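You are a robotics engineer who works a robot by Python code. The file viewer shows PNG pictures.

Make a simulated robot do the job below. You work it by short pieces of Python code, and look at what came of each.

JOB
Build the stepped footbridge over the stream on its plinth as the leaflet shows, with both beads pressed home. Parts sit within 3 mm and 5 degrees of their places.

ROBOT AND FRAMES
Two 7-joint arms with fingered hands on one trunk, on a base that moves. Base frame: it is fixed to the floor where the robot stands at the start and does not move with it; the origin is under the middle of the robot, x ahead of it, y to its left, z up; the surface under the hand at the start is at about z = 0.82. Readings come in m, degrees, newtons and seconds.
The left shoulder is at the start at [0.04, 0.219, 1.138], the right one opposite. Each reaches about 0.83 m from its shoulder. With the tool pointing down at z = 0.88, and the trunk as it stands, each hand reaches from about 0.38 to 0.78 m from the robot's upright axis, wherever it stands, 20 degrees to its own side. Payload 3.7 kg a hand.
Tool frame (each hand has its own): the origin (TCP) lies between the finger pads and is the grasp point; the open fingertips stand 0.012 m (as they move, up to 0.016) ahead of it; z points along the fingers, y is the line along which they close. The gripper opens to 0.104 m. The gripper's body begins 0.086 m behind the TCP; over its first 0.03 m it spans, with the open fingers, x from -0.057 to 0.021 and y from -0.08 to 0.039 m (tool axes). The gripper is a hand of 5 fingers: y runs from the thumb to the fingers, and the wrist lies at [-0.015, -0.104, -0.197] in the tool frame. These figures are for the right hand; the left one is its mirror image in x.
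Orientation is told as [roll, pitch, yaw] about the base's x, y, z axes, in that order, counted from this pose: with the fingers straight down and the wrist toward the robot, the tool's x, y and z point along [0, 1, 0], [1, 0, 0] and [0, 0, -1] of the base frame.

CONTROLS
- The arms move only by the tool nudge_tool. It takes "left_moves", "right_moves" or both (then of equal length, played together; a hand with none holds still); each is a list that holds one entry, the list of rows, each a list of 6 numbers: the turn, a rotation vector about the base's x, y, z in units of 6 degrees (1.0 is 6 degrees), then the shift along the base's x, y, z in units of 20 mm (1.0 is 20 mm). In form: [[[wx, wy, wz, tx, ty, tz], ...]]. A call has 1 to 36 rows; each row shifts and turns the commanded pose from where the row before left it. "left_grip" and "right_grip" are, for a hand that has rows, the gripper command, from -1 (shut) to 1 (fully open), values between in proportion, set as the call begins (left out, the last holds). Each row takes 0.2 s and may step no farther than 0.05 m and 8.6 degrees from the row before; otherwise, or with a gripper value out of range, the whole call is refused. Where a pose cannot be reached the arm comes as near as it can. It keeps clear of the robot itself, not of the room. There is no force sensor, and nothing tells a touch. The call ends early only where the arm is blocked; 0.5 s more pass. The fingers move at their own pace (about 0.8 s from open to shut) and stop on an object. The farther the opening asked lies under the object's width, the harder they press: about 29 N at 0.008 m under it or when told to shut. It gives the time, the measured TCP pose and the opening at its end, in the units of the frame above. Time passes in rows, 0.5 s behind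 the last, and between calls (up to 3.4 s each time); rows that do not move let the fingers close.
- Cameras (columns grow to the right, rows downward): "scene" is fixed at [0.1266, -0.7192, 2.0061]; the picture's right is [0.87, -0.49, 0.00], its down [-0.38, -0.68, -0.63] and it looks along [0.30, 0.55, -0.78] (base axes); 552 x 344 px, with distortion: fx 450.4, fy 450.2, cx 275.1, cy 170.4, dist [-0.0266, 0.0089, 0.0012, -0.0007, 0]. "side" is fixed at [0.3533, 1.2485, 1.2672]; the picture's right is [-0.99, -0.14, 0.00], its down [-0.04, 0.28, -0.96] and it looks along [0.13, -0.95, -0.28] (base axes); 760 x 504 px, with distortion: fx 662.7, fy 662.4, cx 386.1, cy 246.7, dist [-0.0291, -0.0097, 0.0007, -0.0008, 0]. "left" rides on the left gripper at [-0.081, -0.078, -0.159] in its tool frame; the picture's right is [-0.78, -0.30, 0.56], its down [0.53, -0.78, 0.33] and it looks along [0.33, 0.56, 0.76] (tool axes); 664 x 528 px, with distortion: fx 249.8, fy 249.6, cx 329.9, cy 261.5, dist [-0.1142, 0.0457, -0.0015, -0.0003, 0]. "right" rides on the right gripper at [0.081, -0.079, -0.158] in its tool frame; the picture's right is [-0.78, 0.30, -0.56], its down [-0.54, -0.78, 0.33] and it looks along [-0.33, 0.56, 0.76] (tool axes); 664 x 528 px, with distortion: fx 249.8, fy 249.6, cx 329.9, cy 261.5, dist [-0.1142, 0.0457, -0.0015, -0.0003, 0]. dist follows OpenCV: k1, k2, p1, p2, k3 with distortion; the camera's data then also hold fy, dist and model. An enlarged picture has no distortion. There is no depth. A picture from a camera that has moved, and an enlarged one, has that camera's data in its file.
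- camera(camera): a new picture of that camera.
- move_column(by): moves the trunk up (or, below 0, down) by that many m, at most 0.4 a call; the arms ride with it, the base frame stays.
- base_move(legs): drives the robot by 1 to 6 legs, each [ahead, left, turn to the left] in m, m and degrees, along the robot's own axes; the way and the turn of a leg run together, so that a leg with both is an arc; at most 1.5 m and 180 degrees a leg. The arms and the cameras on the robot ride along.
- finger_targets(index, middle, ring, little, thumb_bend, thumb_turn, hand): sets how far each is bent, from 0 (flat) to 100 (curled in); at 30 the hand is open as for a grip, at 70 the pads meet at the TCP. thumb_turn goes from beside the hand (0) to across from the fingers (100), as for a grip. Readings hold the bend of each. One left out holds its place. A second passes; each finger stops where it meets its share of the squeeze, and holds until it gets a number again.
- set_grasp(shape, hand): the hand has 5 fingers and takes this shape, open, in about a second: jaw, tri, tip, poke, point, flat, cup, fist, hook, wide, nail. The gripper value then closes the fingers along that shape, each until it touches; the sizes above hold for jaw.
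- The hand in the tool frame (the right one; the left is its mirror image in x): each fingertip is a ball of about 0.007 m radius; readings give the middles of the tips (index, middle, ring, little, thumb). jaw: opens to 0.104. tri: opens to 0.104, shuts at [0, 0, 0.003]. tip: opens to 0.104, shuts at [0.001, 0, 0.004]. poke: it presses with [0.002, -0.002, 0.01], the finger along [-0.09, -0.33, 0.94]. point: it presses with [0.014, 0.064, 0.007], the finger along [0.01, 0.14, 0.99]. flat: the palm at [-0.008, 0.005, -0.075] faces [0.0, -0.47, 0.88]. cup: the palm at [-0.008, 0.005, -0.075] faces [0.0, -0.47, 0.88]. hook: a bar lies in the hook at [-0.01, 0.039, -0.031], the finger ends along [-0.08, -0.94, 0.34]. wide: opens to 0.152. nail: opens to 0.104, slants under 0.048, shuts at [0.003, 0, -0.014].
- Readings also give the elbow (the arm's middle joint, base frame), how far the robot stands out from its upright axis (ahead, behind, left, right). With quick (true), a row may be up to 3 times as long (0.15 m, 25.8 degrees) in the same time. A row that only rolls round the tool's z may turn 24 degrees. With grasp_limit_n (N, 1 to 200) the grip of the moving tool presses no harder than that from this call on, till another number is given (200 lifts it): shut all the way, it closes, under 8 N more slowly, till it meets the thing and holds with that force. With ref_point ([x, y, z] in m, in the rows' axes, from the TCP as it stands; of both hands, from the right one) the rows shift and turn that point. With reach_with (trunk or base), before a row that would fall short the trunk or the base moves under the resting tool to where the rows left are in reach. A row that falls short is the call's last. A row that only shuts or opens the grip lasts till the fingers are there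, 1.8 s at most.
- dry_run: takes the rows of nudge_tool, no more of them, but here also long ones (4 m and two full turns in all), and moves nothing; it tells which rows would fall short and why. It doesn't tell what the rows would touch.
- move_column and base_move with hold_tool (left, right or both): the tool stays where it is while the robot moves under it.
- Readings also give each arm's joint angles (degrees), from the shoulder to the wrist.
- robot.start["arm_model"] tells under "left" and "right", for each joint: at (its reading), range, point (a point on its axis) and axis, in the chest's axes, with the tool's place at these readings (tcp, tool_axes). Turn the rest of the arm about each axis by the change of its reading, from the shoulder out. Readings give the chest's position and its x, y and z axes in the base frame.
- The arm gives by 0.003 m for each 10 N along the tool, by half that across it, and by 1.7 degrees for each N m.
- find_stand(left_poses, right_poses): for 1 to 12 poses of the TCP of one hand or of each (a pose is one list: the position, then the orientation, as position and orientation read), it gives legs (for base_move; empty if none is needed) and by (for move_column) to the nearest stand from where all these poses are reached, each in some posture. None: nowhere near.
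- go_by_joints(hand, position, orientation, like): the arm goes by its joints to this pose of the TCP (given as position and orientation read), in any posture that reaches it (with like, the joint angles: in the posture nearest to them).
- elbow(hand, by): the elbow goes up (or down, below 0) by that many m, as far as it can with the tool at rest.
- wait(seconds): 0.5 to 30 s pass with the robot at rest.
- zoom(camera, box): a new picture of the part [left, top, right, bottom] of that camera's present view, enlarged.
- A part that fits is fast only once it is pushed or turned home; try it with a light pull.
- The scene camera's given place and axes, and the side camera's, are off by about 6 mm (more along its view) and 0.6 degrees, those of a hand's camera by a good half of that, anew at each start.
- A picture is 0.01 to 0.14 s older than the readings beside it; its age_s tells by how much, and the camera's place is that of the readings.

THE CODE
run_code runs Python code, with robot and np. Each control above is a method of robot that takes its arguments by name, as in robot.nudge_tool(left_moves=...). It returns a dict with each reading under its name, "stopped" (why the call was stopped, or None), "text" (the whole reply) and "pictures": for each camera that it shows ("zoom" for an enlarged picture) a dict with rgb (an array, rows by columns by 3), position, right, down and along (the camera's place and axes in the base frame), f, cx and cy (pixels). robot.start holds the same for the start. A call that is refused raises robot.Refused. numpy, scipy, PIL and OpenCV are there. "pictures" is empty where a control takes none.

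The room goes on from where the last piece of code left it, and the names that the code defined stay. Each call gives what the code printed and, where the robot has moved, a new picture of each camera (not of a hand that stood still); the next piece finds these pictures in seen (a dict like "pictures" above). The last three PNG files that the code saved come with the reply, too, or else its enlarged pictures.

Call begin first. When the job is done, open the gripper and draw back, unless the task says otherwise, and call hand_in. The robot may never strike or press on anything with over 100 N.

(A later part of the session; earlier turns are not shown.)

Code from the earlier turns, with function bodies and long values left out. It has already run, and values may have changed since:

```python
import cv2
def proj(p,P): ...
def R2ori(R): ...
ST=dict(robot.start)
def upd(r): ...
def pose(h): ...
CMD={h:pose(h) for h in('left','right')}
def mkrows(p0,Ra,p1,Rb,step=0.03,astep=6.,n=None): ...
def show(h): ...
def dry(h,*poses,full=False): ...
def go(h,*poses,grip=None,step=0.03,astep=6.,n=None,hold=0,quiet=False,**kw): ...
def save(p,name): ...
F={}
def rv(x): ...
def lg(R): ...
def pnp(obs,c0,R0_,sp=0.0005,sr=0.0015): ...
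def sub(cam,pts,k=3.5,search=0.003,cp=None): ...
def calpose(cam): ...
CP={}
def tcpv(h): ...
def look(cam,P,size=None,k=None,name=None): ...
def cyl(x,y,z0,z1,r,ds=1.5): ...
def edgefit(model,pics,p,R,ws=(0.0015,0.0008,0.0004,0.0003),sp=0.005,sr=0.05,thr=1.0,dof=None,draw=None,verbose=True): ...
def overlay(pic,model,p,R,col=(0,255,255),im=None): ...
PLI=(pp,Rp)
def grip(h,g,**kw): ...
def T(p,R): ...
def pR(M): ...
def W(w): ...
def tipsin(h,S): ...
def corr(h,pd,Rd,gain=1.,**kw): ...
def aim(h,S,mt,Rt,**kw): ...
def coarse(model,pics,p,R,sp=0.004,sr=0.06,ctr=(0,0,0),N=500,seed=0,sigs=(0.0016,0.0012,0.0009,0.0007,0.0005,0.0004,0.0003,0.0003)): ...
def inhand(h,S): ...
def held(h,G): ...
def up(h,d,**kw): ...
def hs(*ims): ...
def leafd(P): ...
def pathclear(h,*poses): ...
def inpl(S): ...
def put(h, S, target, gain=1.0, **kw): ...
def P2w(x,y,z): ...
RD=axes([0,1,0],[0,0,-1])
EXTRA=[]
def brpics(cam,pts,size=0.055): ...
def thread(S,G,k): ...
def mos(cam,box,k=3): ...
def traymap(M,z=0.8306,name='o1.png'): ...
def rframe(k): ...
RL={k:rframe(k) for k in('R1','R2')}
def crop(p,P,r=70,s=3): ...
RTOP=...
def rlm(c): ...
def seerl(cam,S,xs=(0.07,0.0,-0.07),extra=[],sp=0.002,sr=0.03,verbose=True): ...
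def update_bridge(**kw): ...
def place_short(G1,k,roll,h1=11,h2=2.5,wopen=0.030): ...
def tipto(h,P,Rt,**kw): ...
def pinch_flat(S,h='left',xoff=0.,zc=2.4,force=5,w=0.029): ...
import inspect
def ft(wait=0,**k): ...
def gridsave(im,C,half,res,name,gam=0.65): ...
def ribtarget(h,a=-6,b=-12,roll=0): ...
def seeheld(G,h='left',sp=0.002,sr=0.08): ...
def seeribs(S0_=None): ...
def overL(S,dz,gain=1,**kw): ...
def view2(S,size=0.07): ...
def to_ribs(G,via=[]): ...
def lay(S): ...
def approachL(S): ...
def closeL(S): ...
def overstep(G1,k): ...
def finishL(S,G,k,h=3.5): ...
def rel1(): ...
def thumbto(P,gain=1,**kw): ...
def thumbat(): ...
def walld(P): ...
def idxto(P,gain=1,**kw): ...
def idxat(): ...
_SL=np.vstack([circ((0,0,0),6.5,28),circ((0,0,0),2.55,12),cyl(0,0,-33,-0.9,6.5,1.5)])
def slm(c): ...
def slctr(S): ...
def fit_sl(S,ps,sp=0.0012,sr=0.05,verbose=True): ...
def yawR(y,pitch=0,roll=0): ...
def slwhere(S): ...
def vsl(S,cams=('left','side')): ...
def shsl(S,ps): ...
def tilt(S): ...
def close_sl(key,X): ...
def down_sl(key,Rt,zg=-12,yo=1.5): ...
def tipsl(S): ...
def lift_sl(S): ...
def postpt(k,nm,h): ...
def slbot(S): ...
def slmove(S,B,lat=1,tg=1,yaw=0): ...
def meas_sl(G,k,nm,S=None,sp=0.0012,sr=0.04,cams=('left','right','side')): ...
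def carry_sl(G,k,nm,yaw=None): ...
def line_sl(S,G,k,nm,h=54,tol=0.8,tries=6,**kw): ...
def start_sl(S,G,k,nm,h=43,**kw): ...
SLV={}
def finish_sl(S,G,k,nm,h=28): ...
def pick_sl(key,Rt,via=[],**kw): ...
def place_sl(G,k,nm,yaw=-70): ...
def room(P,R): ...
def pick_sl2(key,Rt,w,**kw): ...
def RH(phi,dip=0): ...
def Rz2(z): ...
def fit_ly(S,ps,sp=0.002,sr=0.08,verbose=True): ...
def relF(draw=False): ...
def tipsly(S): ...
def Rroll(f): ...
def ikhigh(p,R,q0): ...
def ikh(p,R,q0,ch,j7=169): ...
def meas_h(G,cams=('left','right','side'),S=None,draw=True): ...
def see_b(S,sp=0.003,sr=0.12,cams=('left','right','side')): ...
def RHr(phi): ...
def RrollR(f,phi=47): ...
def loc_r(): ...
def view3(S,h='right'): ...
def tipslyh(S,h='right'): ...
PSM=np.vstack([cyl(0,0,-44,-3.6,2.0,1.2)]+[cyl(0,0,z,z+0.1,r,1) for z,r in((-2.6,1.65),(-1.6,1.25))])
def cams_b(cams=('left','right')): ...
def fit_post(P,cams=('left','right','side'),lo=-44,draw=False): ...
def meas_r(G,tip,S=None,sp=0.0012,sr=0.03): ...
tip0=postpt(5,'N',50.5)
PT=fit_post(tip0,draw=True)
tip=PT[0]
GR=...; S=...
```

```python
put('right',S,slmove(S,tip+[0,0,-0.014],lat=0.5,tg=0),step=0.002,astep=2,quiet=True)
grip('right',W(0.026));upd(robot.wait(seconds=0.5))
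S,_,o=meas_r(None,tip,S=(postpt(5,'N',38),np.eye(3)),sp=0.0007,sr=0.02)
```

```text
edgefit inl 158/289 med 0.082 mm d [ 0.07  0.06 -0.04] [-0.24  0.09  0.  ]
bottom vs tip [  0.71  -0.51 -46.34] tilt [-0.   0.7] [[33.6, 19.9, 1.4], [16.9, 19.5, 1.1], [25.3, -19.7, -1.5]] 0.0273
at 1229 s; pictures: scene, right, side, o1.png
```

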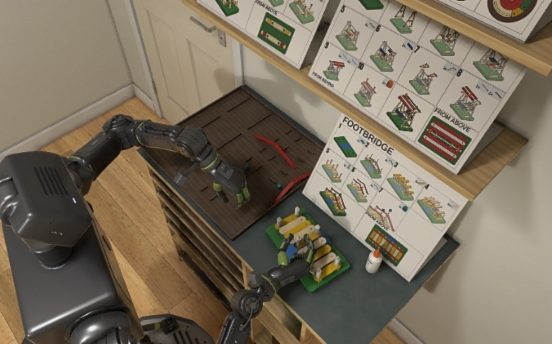

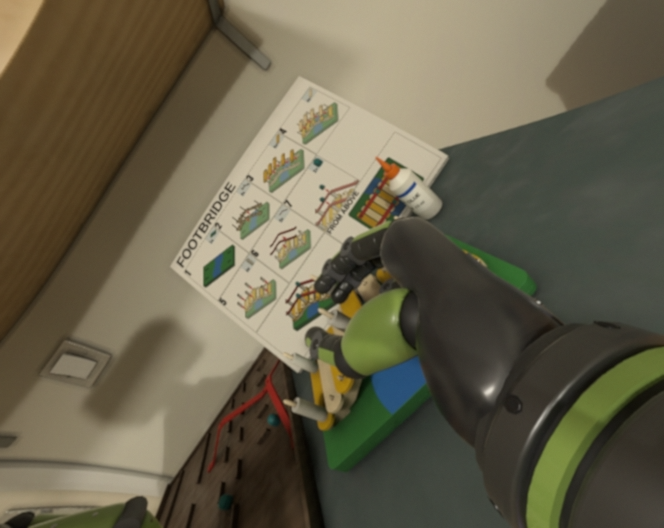

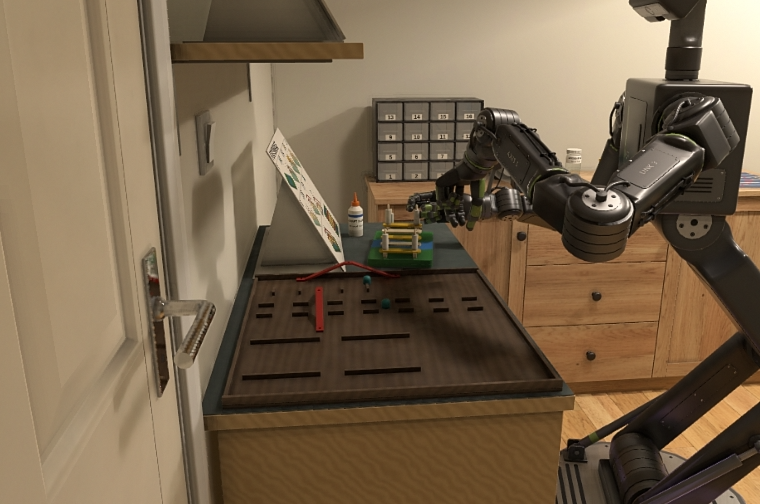

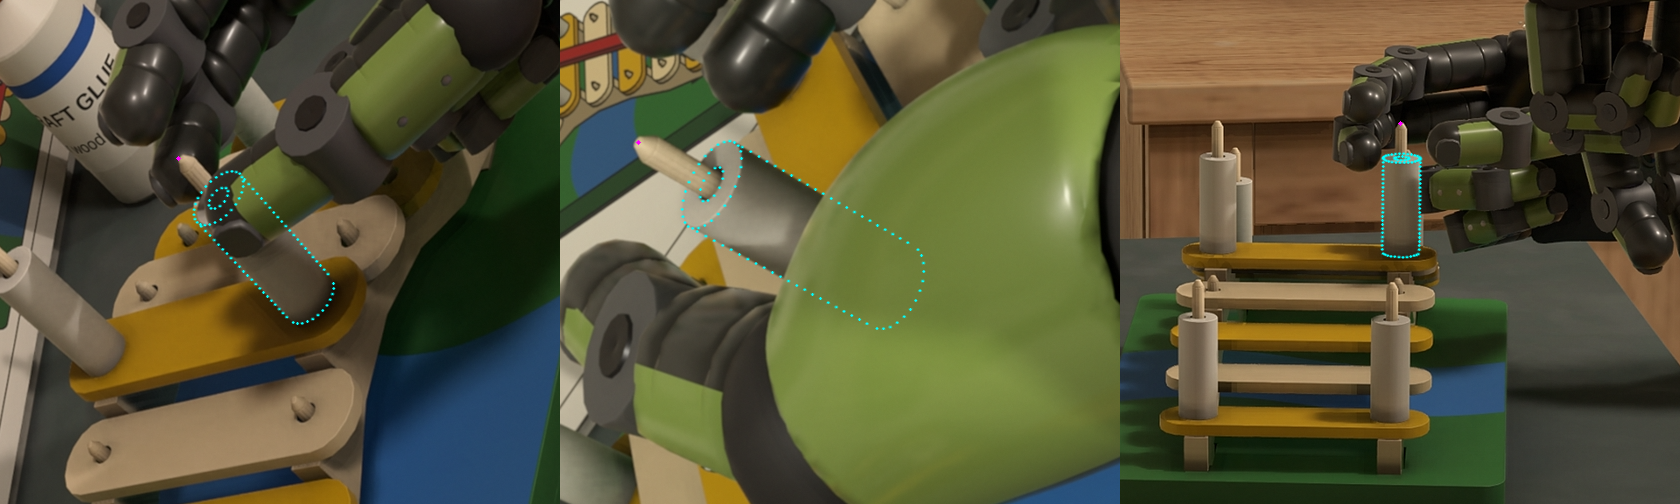

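```python
SLV[5,'N']=S;EXTRA.append((_SL,inpl(S)))
up('right',0.075,step=0.008,quiet=True);CMD['right']=pose('right')
w=[((0.505,-0.28,1.02),rv([0,0,np.radians(10)])@RrollR(0.55,52)),((0.505,-0.33,1.0),rv([0,0,np.radians(40)])@RrollR(0.1,52)),((0.50,-0.40,0.98),yawR(35)),((0.50,-0.455,0.935),yawR(60))]
pathclear('right',*w);r=dry('right',*w)
if 'every row' in r['text']: go('right',*w,step=0.02,astep=4);show('right')
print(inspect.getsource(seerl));print(RL);print(RTOP.shape,RTOP[:,:3].min(0),RTOP[:,:3].max(0))
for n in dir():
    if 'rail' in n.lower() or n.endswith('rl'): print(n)
```

```text
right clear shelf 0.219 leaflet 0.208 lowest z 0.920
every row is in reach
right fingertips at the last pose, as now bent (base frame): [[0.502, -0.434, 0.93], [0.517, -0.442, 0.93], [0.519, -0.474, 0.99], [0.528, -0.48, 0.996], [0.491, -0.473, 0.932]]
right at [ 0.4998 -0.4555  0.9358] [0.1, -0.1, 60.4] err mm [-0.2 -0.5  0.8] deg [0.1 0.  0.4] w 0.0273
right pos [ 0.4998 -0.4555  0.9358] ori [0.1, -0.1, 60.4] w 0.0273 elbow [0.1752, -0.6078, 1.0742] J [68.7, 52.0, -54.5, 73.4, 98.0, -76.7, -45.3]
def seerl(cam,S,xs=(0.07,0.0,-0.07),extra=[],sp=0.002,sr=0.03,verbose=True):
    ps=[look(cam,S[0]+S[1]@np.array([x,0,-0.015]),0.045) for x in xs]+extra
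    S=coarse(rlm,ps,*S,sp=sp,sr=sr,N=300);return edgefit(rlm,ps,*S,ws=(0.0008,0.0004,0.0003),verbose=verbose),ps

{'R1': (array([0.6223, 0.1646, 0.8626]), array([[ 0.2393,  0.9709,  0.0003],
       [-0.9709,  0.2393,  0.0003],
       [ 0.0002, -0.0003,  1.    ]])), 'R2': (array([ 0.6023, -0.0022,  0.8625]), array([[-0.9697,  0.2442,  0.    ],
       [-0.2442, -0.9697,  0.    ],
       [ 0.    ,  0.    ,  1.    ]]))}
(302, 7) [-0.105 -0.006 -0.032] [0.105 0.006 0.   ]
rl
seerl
at 1241 s; pictures: scene, right, side
```

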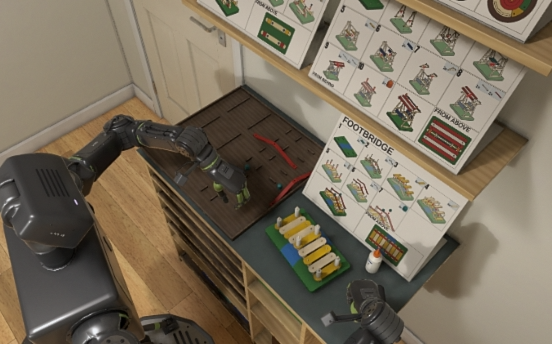

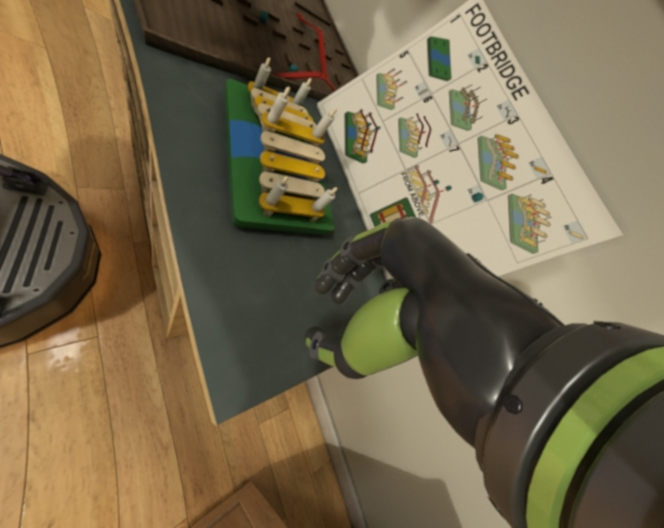

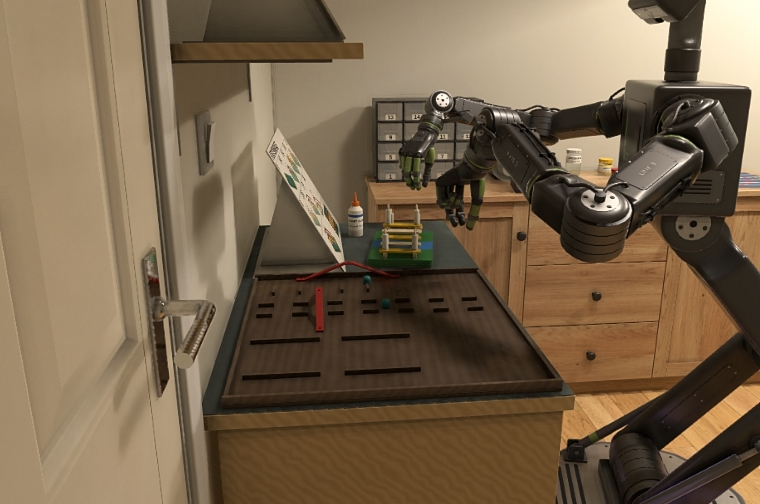

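```python
CMD['left']=pose('left');w=[((0.45,-0.06,1.0),yawR(-30)),((0.53,-0.10,1.0),yawR(0))];pathclear('left',*w);go('left',*w)
def tips6(names='NF',cams=('left','right','side')):
    for c_ in cams:
        if c_!='side': brpics(c_,[(-70,0,25),(0,-10,35),(70,0,25)],0.06)
    out={}
    for nm in names:
        for k in(1,5,9):
            P=postpt(k,nm,50.5);ps=[look(c_,P-[0,0,0.012],k=6.5) if c_=='side' else look(c_,P-[0,0,0.012],0.03) for c_ in cams]
            M=PSM[PSM[:,2]>=-0.0115];M=np.vstack([M,cyl(0,0,-11,-3.6,2.0,0.5)])
            S=coarse(M,ps,P,np.eye(3),sp=0.0006,sr=0.001,N=150,sigs=(0.0006,0.0004,0.0003))
            S=edgefit(M,ps,np.r_[S[0][:2],P[2]],np.eye(3),ws=(0.0006,0.0004,0.0003),dof=(1,1,0,0,0,0),verbose=False)
            out[k,nm]=S[0];print(k,nm,(PLI[1].T@(S[0]-PLI[0])*1000).round(2),end='; ')
        print()
    return out
PTS=tips6()
ps=[look('left',P2w(0,0,50),0.12),look('side',P2w(0,0,50),k=6.5)];ims=[]
for q in ps:
    im=q['rgb'].copy()
    for P in PTS.values(): u=proj(q,P);cv2.circle(im,(int(round(u[0])),int(round(u[1]))),1,(255,0,255),-1)
    ims.append(im[:504])
save(hs(*ims),'o1.png')
```

```text
left clear shelf 0.160 leaflet 0.142 lowest z 0.930
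left at [ 0.5295 -0.1018  0.9989] [-0.3, 0.1, 0.4] err mm [-0.5 -1.8 -1.1] deg [-0.3  0.1  0.4] w 0.02
1 N [-95.43 -31.51  62.5 ]; 5 N [  0.31 -31.45  94.5 ]; 9 N [ 95.65 -31.91  62.5 ]; 
1 F [-96.18  32.65  62.5 ]; 5 F [-0.17 32.82 94.5 ]; 9 F [95.72 32.36 62.5 ];
at 1244 s; pictures: scene, left, side, o1.png
```

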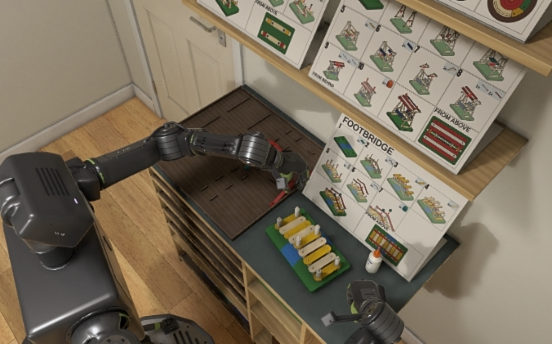

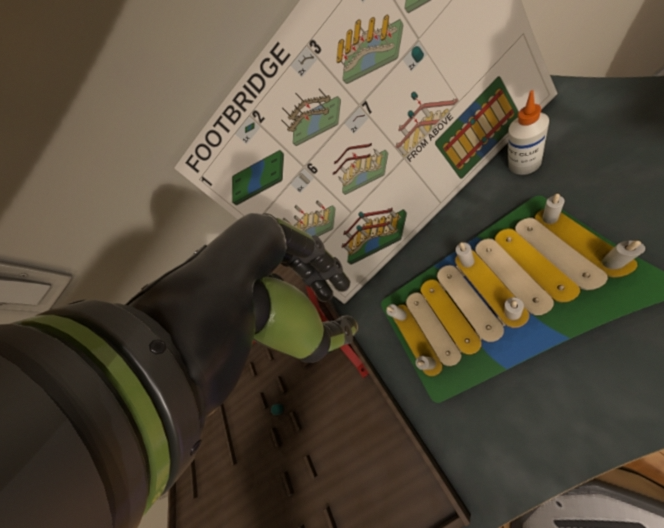

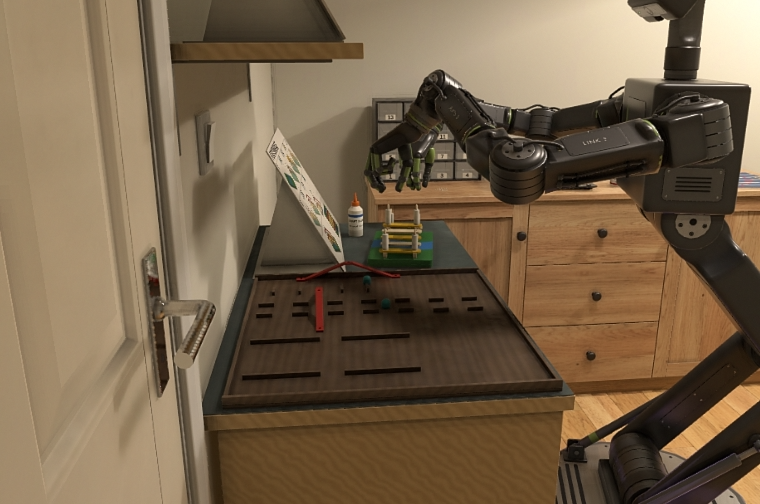

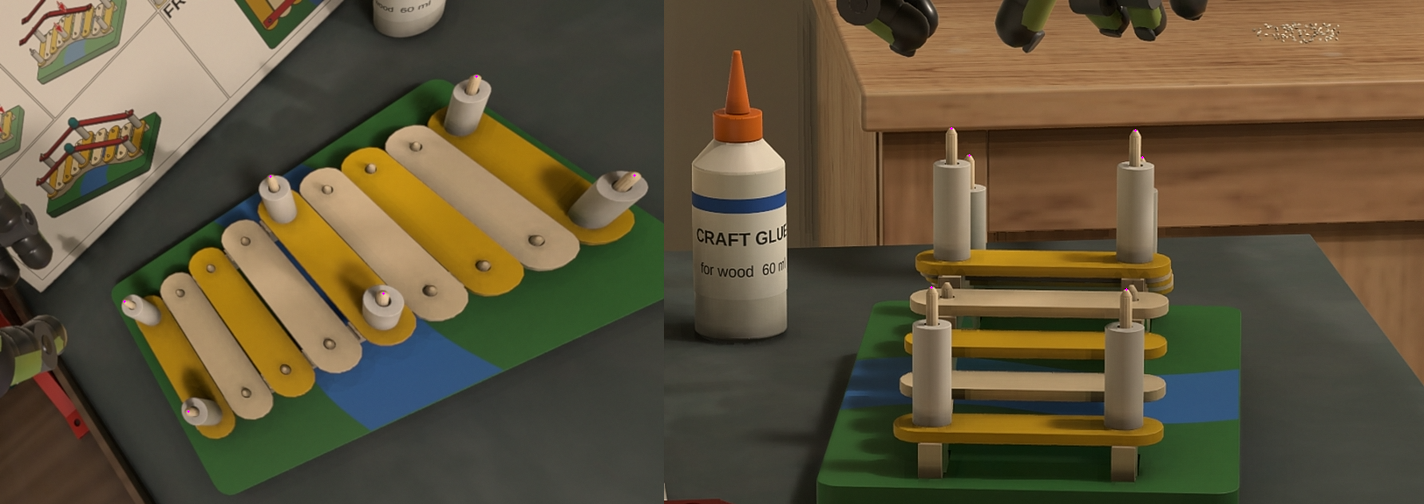

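```python
def shrl(S,ps): save(hs(*[overlay(q,rlm,*S)[:504,(q['rgb'].shape[1]-480)//2:][:,:480] for q in ps]),'o1.png')
def rlwhere(S):
    c0,Ra=calpose('left');o=sub('left',{n:F[n] for n in F if np.linalg.norm(F[n]-c0)<0.36},3.0)
    if len(o)>=3:
        c,R,e=pnp(list(o.values()),c0,Ra,sp=0.001);CP['left']=(c,R,ST['time']);return S
    print('few');CP.pop('left',None);ps=[look('left',S[0]+S[1]@np.array([x,0,-0.015]),0.045) for x in(0.07,0.015)]
    Sx=coarse(rlm,ps,*S,sp=0.0015,sr=0.002,N=200,sigs=(0.0012,0.0008,0.0005,0.0003));return edgefit(rlm,ps,*Sx,ws=(0.0006,0.0004,0.0003),sr=0.002,verbose=False)
def down_rl(S,zg=-2.3):
    CP.pop('left',None);aim('left',S,[0,0,35],RD,quiet=True,step=0.02)
    X=rlwhere(S);aim('left',X,[0,0,11],RD,step=0.008,quiet=True)
    X=rlwhere(S);aim('left',X,[0,0,zg+2],RD,step=0.004,quiet=True)
    X=rlwhere(S);aim('left',X,[0,0,zg],RD,gain=0.8,step=0.003,quiet=True)
    for i in range(3):
        X=rlwhere(S);tp=tipsin('left',X)[[0,1,4]];print(tp.tolist());m=(tp[:2].mean(0)+tp[2])/2
        if abs(m[0])<1.2 and abs(m[1])<1.2 and abs(m[2]-zg)<0.7: break
        aim('left',X,[0,0,zg],RD,gain=0.6,quiet=True)
    shrl(X,[look('left',X[0],0.05),look('left',X[0]+X[1]@np.array([0.08,0,-0.02]),0.05),look('side',X[0],k=6.5)]);return X
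S=RL['R1'];print(list(F));Rd=S[1]@RD;CMD['left']=pose('left')
w=[((0.56,0.05,0.97),yawR(7)),(S[0]+[0,0,0.07],Rd)];pathclear('left',*w);r=dry('left',*w,(S[0],Rd))
if 'every row' in r['text']:
    go('left',*w,step=0.02);grip('left',W(0.023),grasp_limit_n=5);X=down_rl(S)
```

```text
['R2a', 'R2b', 'R2m', 'R1a', 'R1m', 'R1b']
left clear shelf 0.078 leaflet 0.126 lowest z 0.918
every row is in reach
left fingertips at the last pose, as now bent (base frame): [[0.642, 0.161, 0.859], [0.638, 0.178, 0.859], [0.61, 0.188, 0.918], [0.607, 0.199, 0.925], [0.606, 0.161, 0.86]]
left at [0.6241 0.1662 0.9332] [-0.1, -0.1, 13.5] err mm [1.8 1.6 0.6] deg [-0.1 -0.1 -0.3] w 0.02
[[8.9, 19.1, -2.9], [-8.2, 17.0, -2.7], [0.2, -19.5, -2.0]]
at 1251 s; pictures: scene, left, side, o1.png
```

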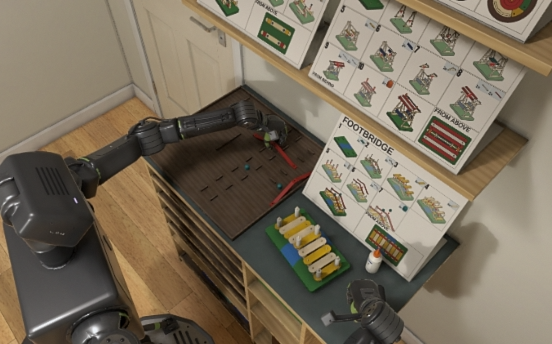

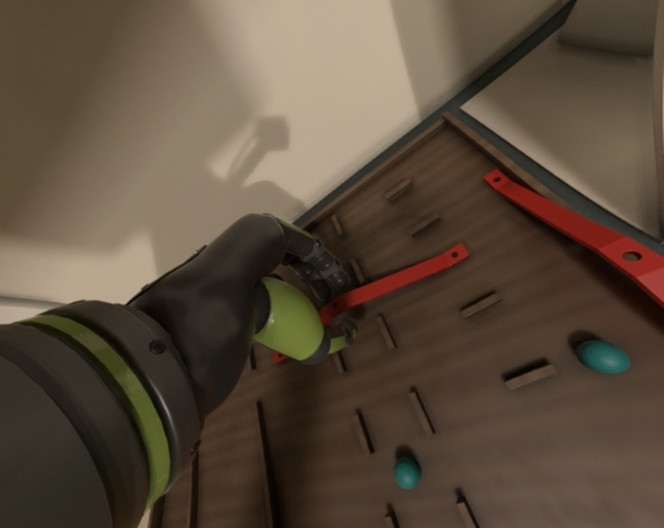

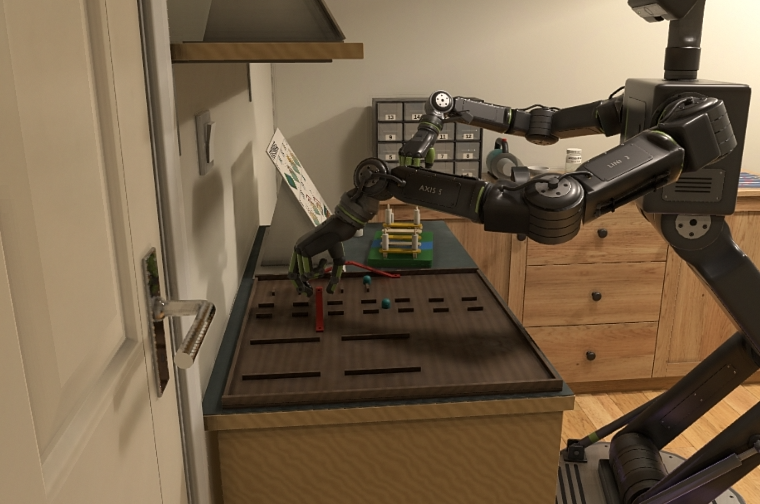

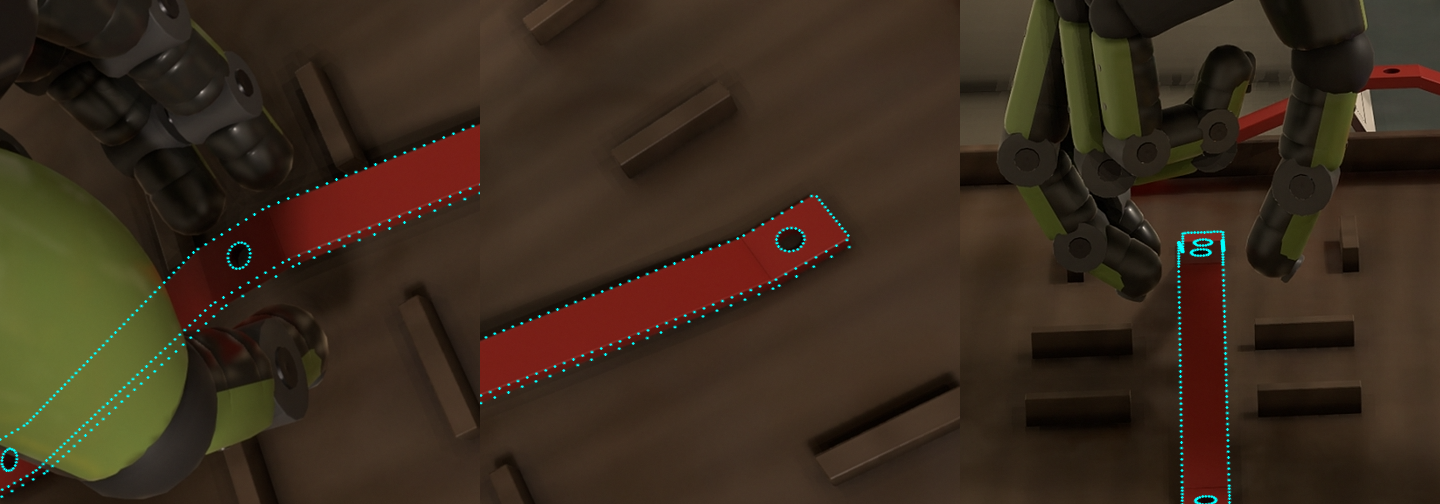

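```python
import inspect
G0=inhand('left',X)
for n in('R1a','R1m','R1b'): F.pop(n)
CP.pop('left',None)
for w in (0.016,0.011,0.005):
    grip('left',W(w),grasp_limit_n=6); upd(robot.wait(seconds=0.6))
    print(w,ST['left_gripper_width'],tipsin('left',X)[[0,1,4]].tolist())
S,ps=seerl('left',held('left',G0),xs=(0.08,0.045,0.0),sp=0.001,sr=0.02)
print(S[0],R2ori(S[1]@RD))
shrl(S,ps)
```

```text
0.016 0.0176 [[10.7, 14.7, -2.0], [-7.7, 15.1, -2.5], [1.2, -15.1, -1.1]]
0.011 0.0132 [[10.2, 12.4, -0.6], [-7.2, 12.3, -0.8], [1.3, -11.9, 0.9]]
0.005 0.0125 [[9.1, 11.6, -1.7], [-7.2, 12.3, -0.8], [1.8, -12.3, 0.4]]
edgefit inl 412/630 med 0.089 mm d [-0.03  0.06  0.24] [-0.2   0.36 -0.07]
[0.6226 0.1639 0.8638] [ 0.087   3.1502 14.1458]
at 1256 s; pictures: scene, left, side, o1.png
```

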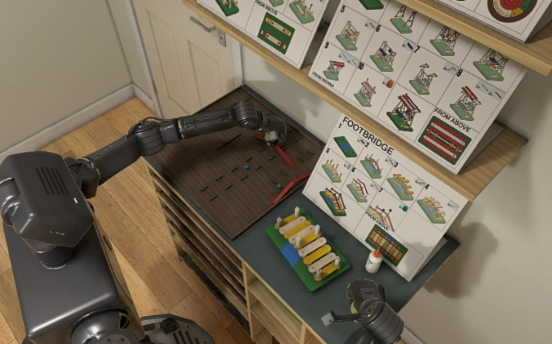

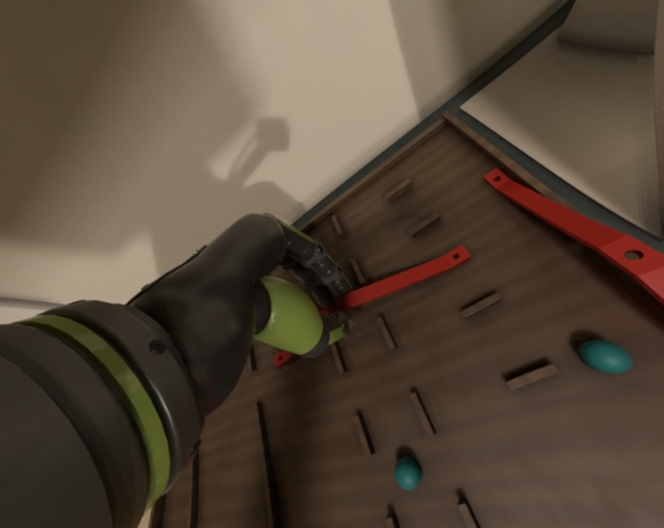

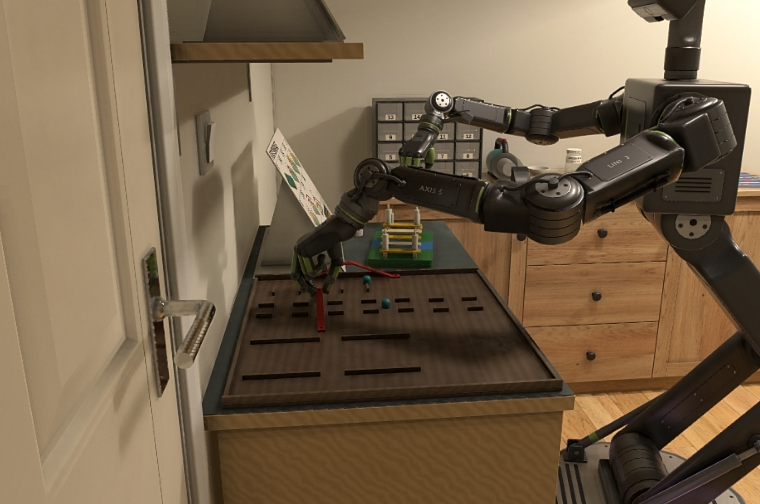

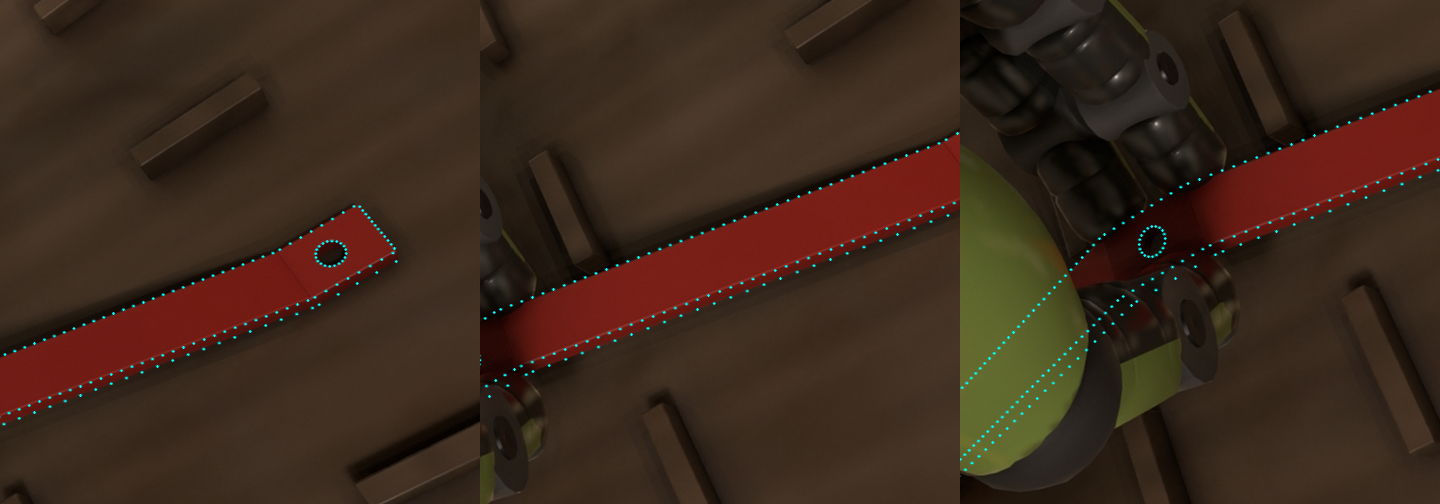

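```python
G1=inhand('left',S)
up('left',0.008,step=0.003)
S,ps=seerl('left',held('left',G1),xs=(0.08,0.045,0.0),sp=0.002,sr=0.03,extra=[look('side',held('left',G1)[0]+[0,0.05,-0.02],k=6.5)])
print(S[0],R2ori(S[1]@RD),tipsin('left',S)[[0,1,4]].tolist(),ST['left_gripper_width'])
shrl(S,ps)
```

```text
left at [0.6242 0.1636 0.8735] [-0.1, 0.3, 13.8] err mm [1.8 1.1 2.1] deg [ 0.1 -0.1 -0.4] w 0.0125
edgefit inl 374/925 med 0.126 mm d [-0.06  0.02  0.55] [0.31 0.27 0.03]
[0.6233 0.164  0.8741] [ 0.4032  3.4327 14.3044] [[8.5, 12.2, -3.8], [-7.8, 13.0, -3.0], [1.0, -11.7, -3.2]] 0.0125
at 1256 s; pictures: scene, left, side, o1.png
```

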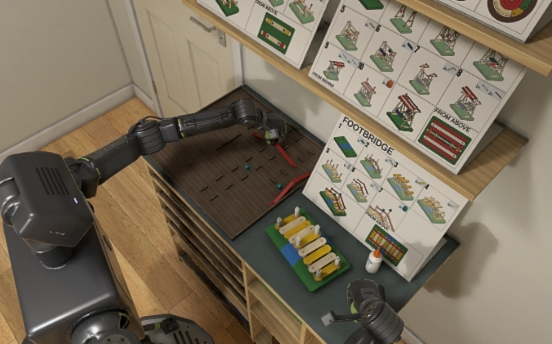

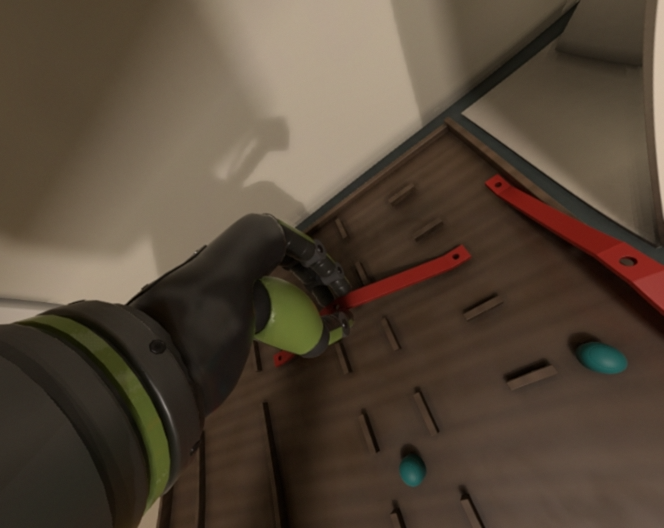

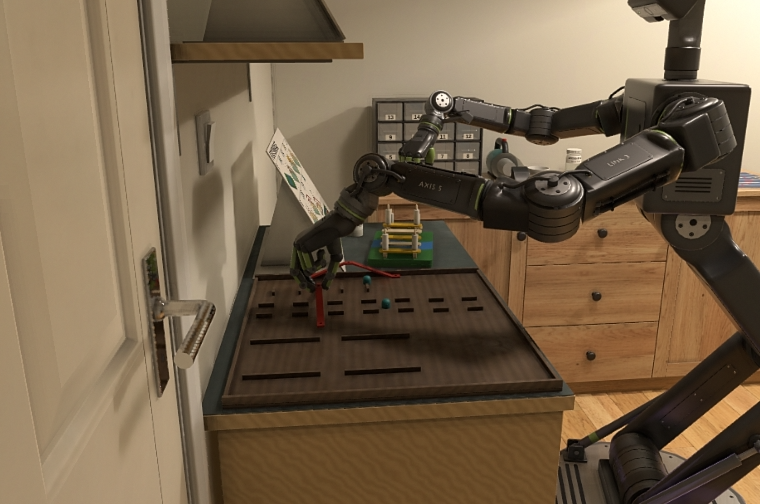

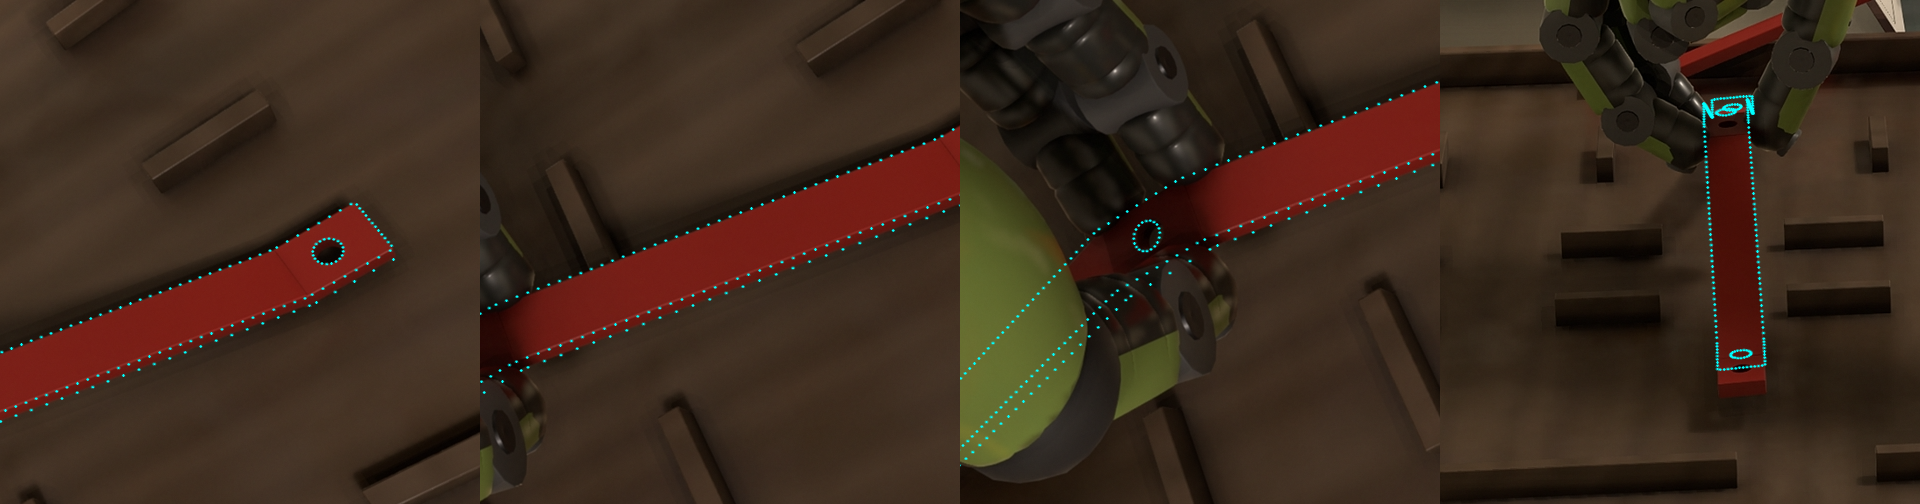

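```python
G=inhand('left',S)
CMD['left']=(CMD['left'][0],CMD['left'][1])
up('left',0.05,step=0.008)
S,ps=seerl('left',held('left',G),xs=(0.08,0.045,0.0,-0.09),sp=0.001,sr=0.02)
G=inhand('left',S)
print(S[0],R2ori(S[1]@RD),tipsin('left',S)[[0,1,4]].tolist(),ST['left_gripper_width'])
shrl(S,ps)
def rltarget(nm,h):
    P=[PTS[k,nm] for k in(1,5,9)];c=np.mean(P,0);d=P[2]-P[0];d[2]=0;d/=np.linalg.norm(d)
    R=np.c_[d,np.cross([0,0,1],d),[0,0,1]];return T(np.r_[c[:2],PLI[0][2]+(86+h)/1000],R)
tg=pR(rltarget('F',25)@np.linalg.inv(G));print(tg[0],R2ori(tg[1]))
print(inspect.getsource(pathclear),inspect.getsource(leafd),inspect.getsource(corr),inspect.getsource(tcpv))
```

```text
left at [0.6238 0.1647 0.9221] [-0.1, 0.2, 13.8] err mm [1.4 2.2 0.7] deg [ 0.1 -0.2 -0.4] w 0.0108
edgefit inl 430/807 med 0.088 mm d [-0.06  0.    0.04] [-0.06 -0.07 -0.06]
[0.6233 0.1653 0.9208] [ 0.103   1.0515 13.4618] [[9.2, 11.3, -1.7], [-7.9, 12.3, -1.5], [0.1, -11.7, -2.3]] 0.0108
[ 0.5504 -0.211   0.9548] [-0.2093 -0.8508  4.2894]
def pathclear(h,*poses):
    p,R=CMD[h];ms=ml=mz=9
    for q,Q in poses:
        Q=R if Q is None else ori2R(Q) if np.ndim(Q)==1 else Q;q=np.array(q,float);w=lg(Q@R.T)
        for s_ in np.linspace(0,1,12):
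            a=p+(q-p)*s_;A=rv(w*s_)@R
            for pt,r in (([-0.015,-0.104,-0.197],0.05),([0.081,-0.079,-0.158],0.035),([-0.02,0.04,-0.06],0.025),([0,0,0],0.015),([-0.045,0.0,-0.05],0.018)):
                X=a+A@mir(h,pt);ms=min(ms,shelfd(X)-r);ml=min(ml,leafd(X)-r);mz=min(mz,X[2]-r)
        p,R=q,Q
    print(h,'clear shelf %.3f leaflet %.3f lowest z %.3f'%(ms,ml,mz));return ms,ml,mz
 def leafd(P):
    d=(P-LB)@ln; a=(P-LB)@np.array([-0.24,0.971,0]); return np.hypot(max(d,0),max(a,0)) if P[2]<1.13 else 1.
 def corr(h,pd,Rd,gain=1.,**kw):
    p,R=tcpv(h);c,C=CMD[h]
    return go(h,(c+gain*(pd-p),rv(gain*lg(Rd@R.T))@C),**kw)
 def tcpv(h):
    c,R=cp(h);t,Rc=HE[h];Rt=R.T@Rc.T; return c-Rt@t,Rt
at 1258 s; pictures: scene, left, side, o1.png
```

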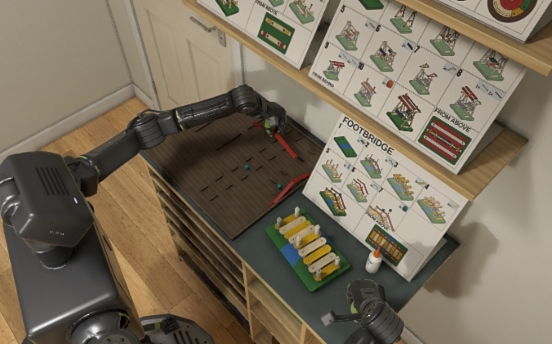

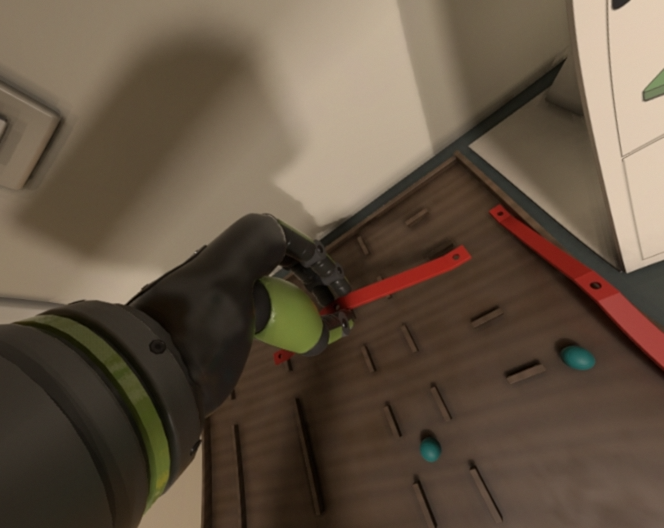

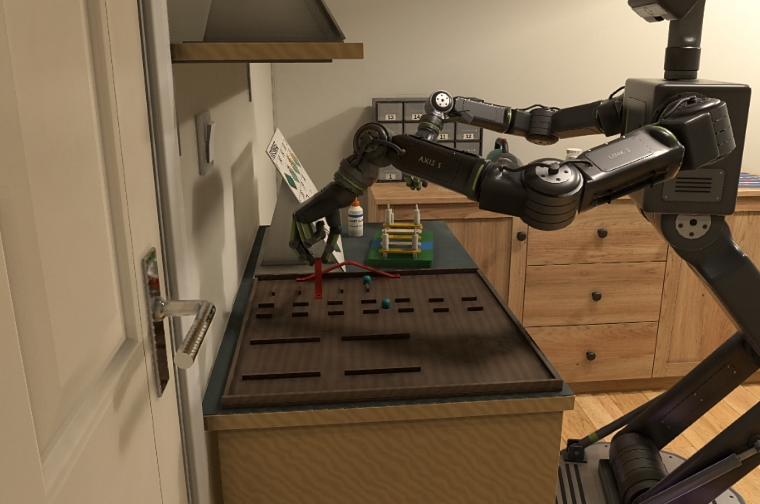

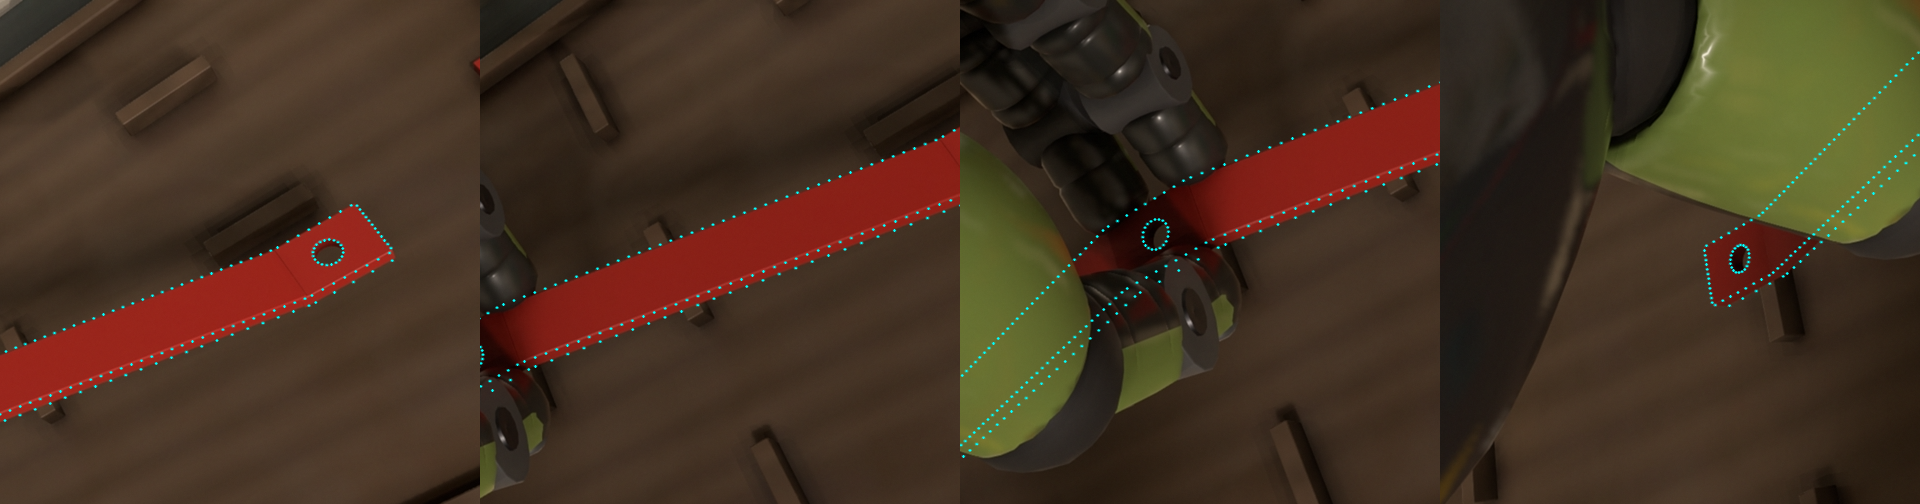

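```python
tg=pR(rltarget('F',28)@np.linalg.inv(G))
w=[(np.array([0.60,0.16,0.95]),CMD['left'][1]),(np.array([0.53,0.13,0.99]),tg[1]),(np.r_[0.535,-0.05,0.99],tg[1]),(np.r_[tg[0][:2],0.99],tg[1]),tg]
c=pathclear('left',*w)
r=robot.dry_run(left_moves=[sum([mkrows(*a,*b,step=0.08,astep=15) for a,b in zip([CMD['left']]+w[:-1],w)],[])]);print(r['text'])
if 'every row' in r['text'] and min(c[:2])>0.015:
    go('left',*w[:-1],step=0.015,astep=3)
```

```text
left clear shelf 0.075 leaflet 0.128 lowest z 0.906
every row is in reach
left fingertips at the last pose, as now bent (base frame): [[0.562, -0.217, 0.956], [0.562, -0.2, 0.956], [0.544, -0.185, 1.024], [0.541, -0.174, 1.028], [0.539, -0.21, 0.955]]
left at [ 0.5497 -0.2073  0.9914] [-0.2, -1.0, 4.2] err mm [-0.7  3.7  1.4] deg [ 0.  -0.1 -0.1] w 0.0094
at 1266 s; pictures: scene, left, side
```

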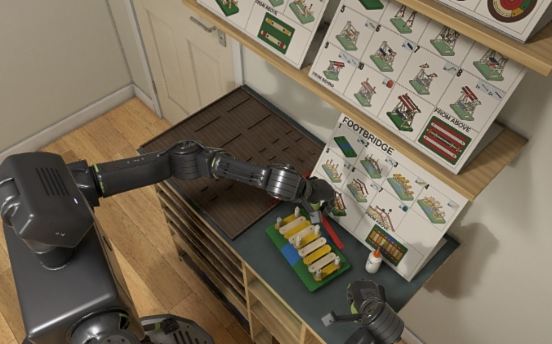

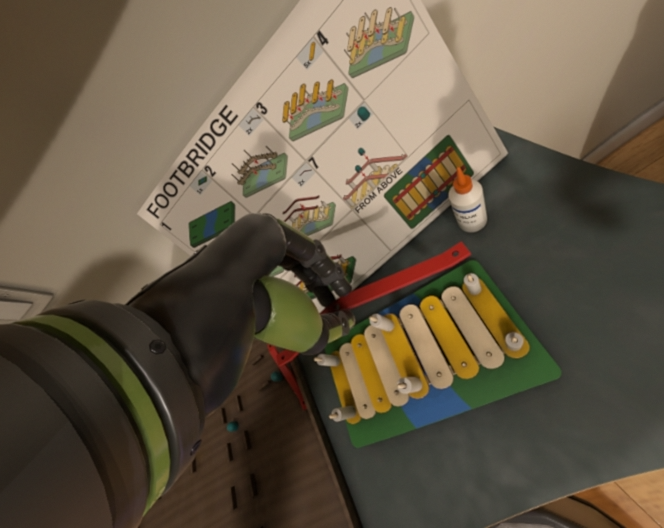

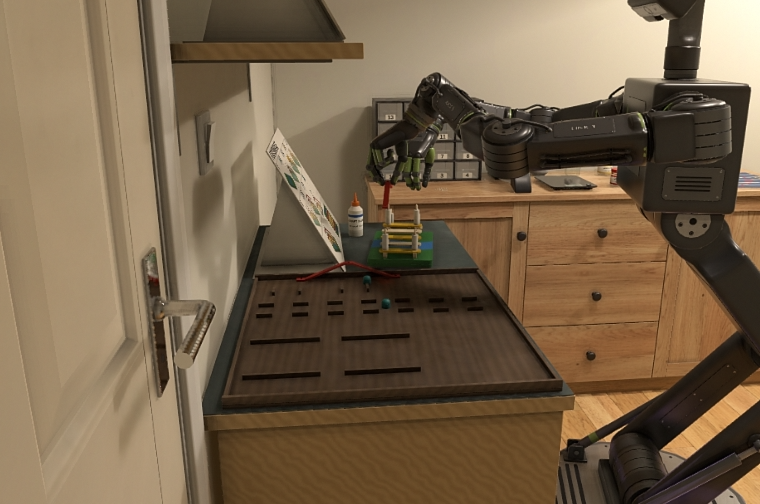

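```python
go('left',tg,step=0.008)
def meas_rl(G,cams=('left','right','side'),verbose=False,sp=0.002,sr=0.02):
    for c_ in cams:
        if c_!='side': brpics(c_,[(-70,0,25),(0,-10,35),(70,0,25)],0.06)
    S=held('left',G);ps=[]
    for c_ in cams:
        if c_=='side': ps+=[look('side',S[0]+S[1]@np.array([-0.05,0,-0.015]),k=6.5)]
        elif c_=='left': ps+=[look('left',S[0]+S[1]@np.array([x,0,z]),0.04) for x,z in((0.085,-0.028),(0.01,0),(-0.096,-0.032))]
        else: ps+=[look('right',S[0]+S[1]@np.array([x,0,z]),0.04) for x,z in((0.085,-0.028),(0.0,0))]
    S=coarse(rlm,ps,*S,sp=sp,sr=sr,N=300);S=edgefit(rlm,ps,*S,ws=(0.0008,0.0004,0.0003),verbose=verbose)
    return S,ps
def rlrep(S,nm):
    o=[]
    for k,x,z in((1,-96,-36),(5,0,-4),(9,96,-36)):
        d=PLI[1].T@(S[0]+S[1]@np.array([x,0,z])/1000-PTS[k,nm])*1000;o.append(d.round(2).tolist())
    print('hole underside - tip',o,'rot',np.degrees(lg(PLI[1].T@S[1])).round(2),'tips',tipsin('left',S)[[0,1,4]].tolist());return np.array(o)
def shrl2(S,ps):
    ims=[overlay(q,rlm,*S)[:504,(q['rgb'].shape[1]-600)//2:][:,:600] for q in ps]
    while len(ims)%3: ims.append(np.zeros_like(ims[0]))
    save(np.vstack([np.hstack(ims[i:i+3]) for i in range(0,len(ims),3)]),'o1.png')
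S,ps=meas_rl(G,verbose=True);rlrep(S,'F');shrl2(S,ps)
```

```text
left at [ 0.55   -0.208   0.9585] [-0.1, -1.0, 4.2] err mm [-0.4  3.   0.7] deg [ 0.1 -0.1 -0.1] w 0.0094
edgefit inl 393/1191 med 0.159 mm d [ 0.14 -0.48  0.28] [-0.12  0.57 -0.1 ]
hole underside - tip [[-2.25, -0.6, 13.89], [-3.34, 0.42, 16.93], [-2.25, 1.24, 20.0]] rot [-0.77 -1.83  0.45] tips [[8.4, 11.3, -3.3], [-9.5, 11.7, -3.1], [-0.9, -11.7, -3.1]]
at 1267 s; pictures: scene, left, side, o1.png
```

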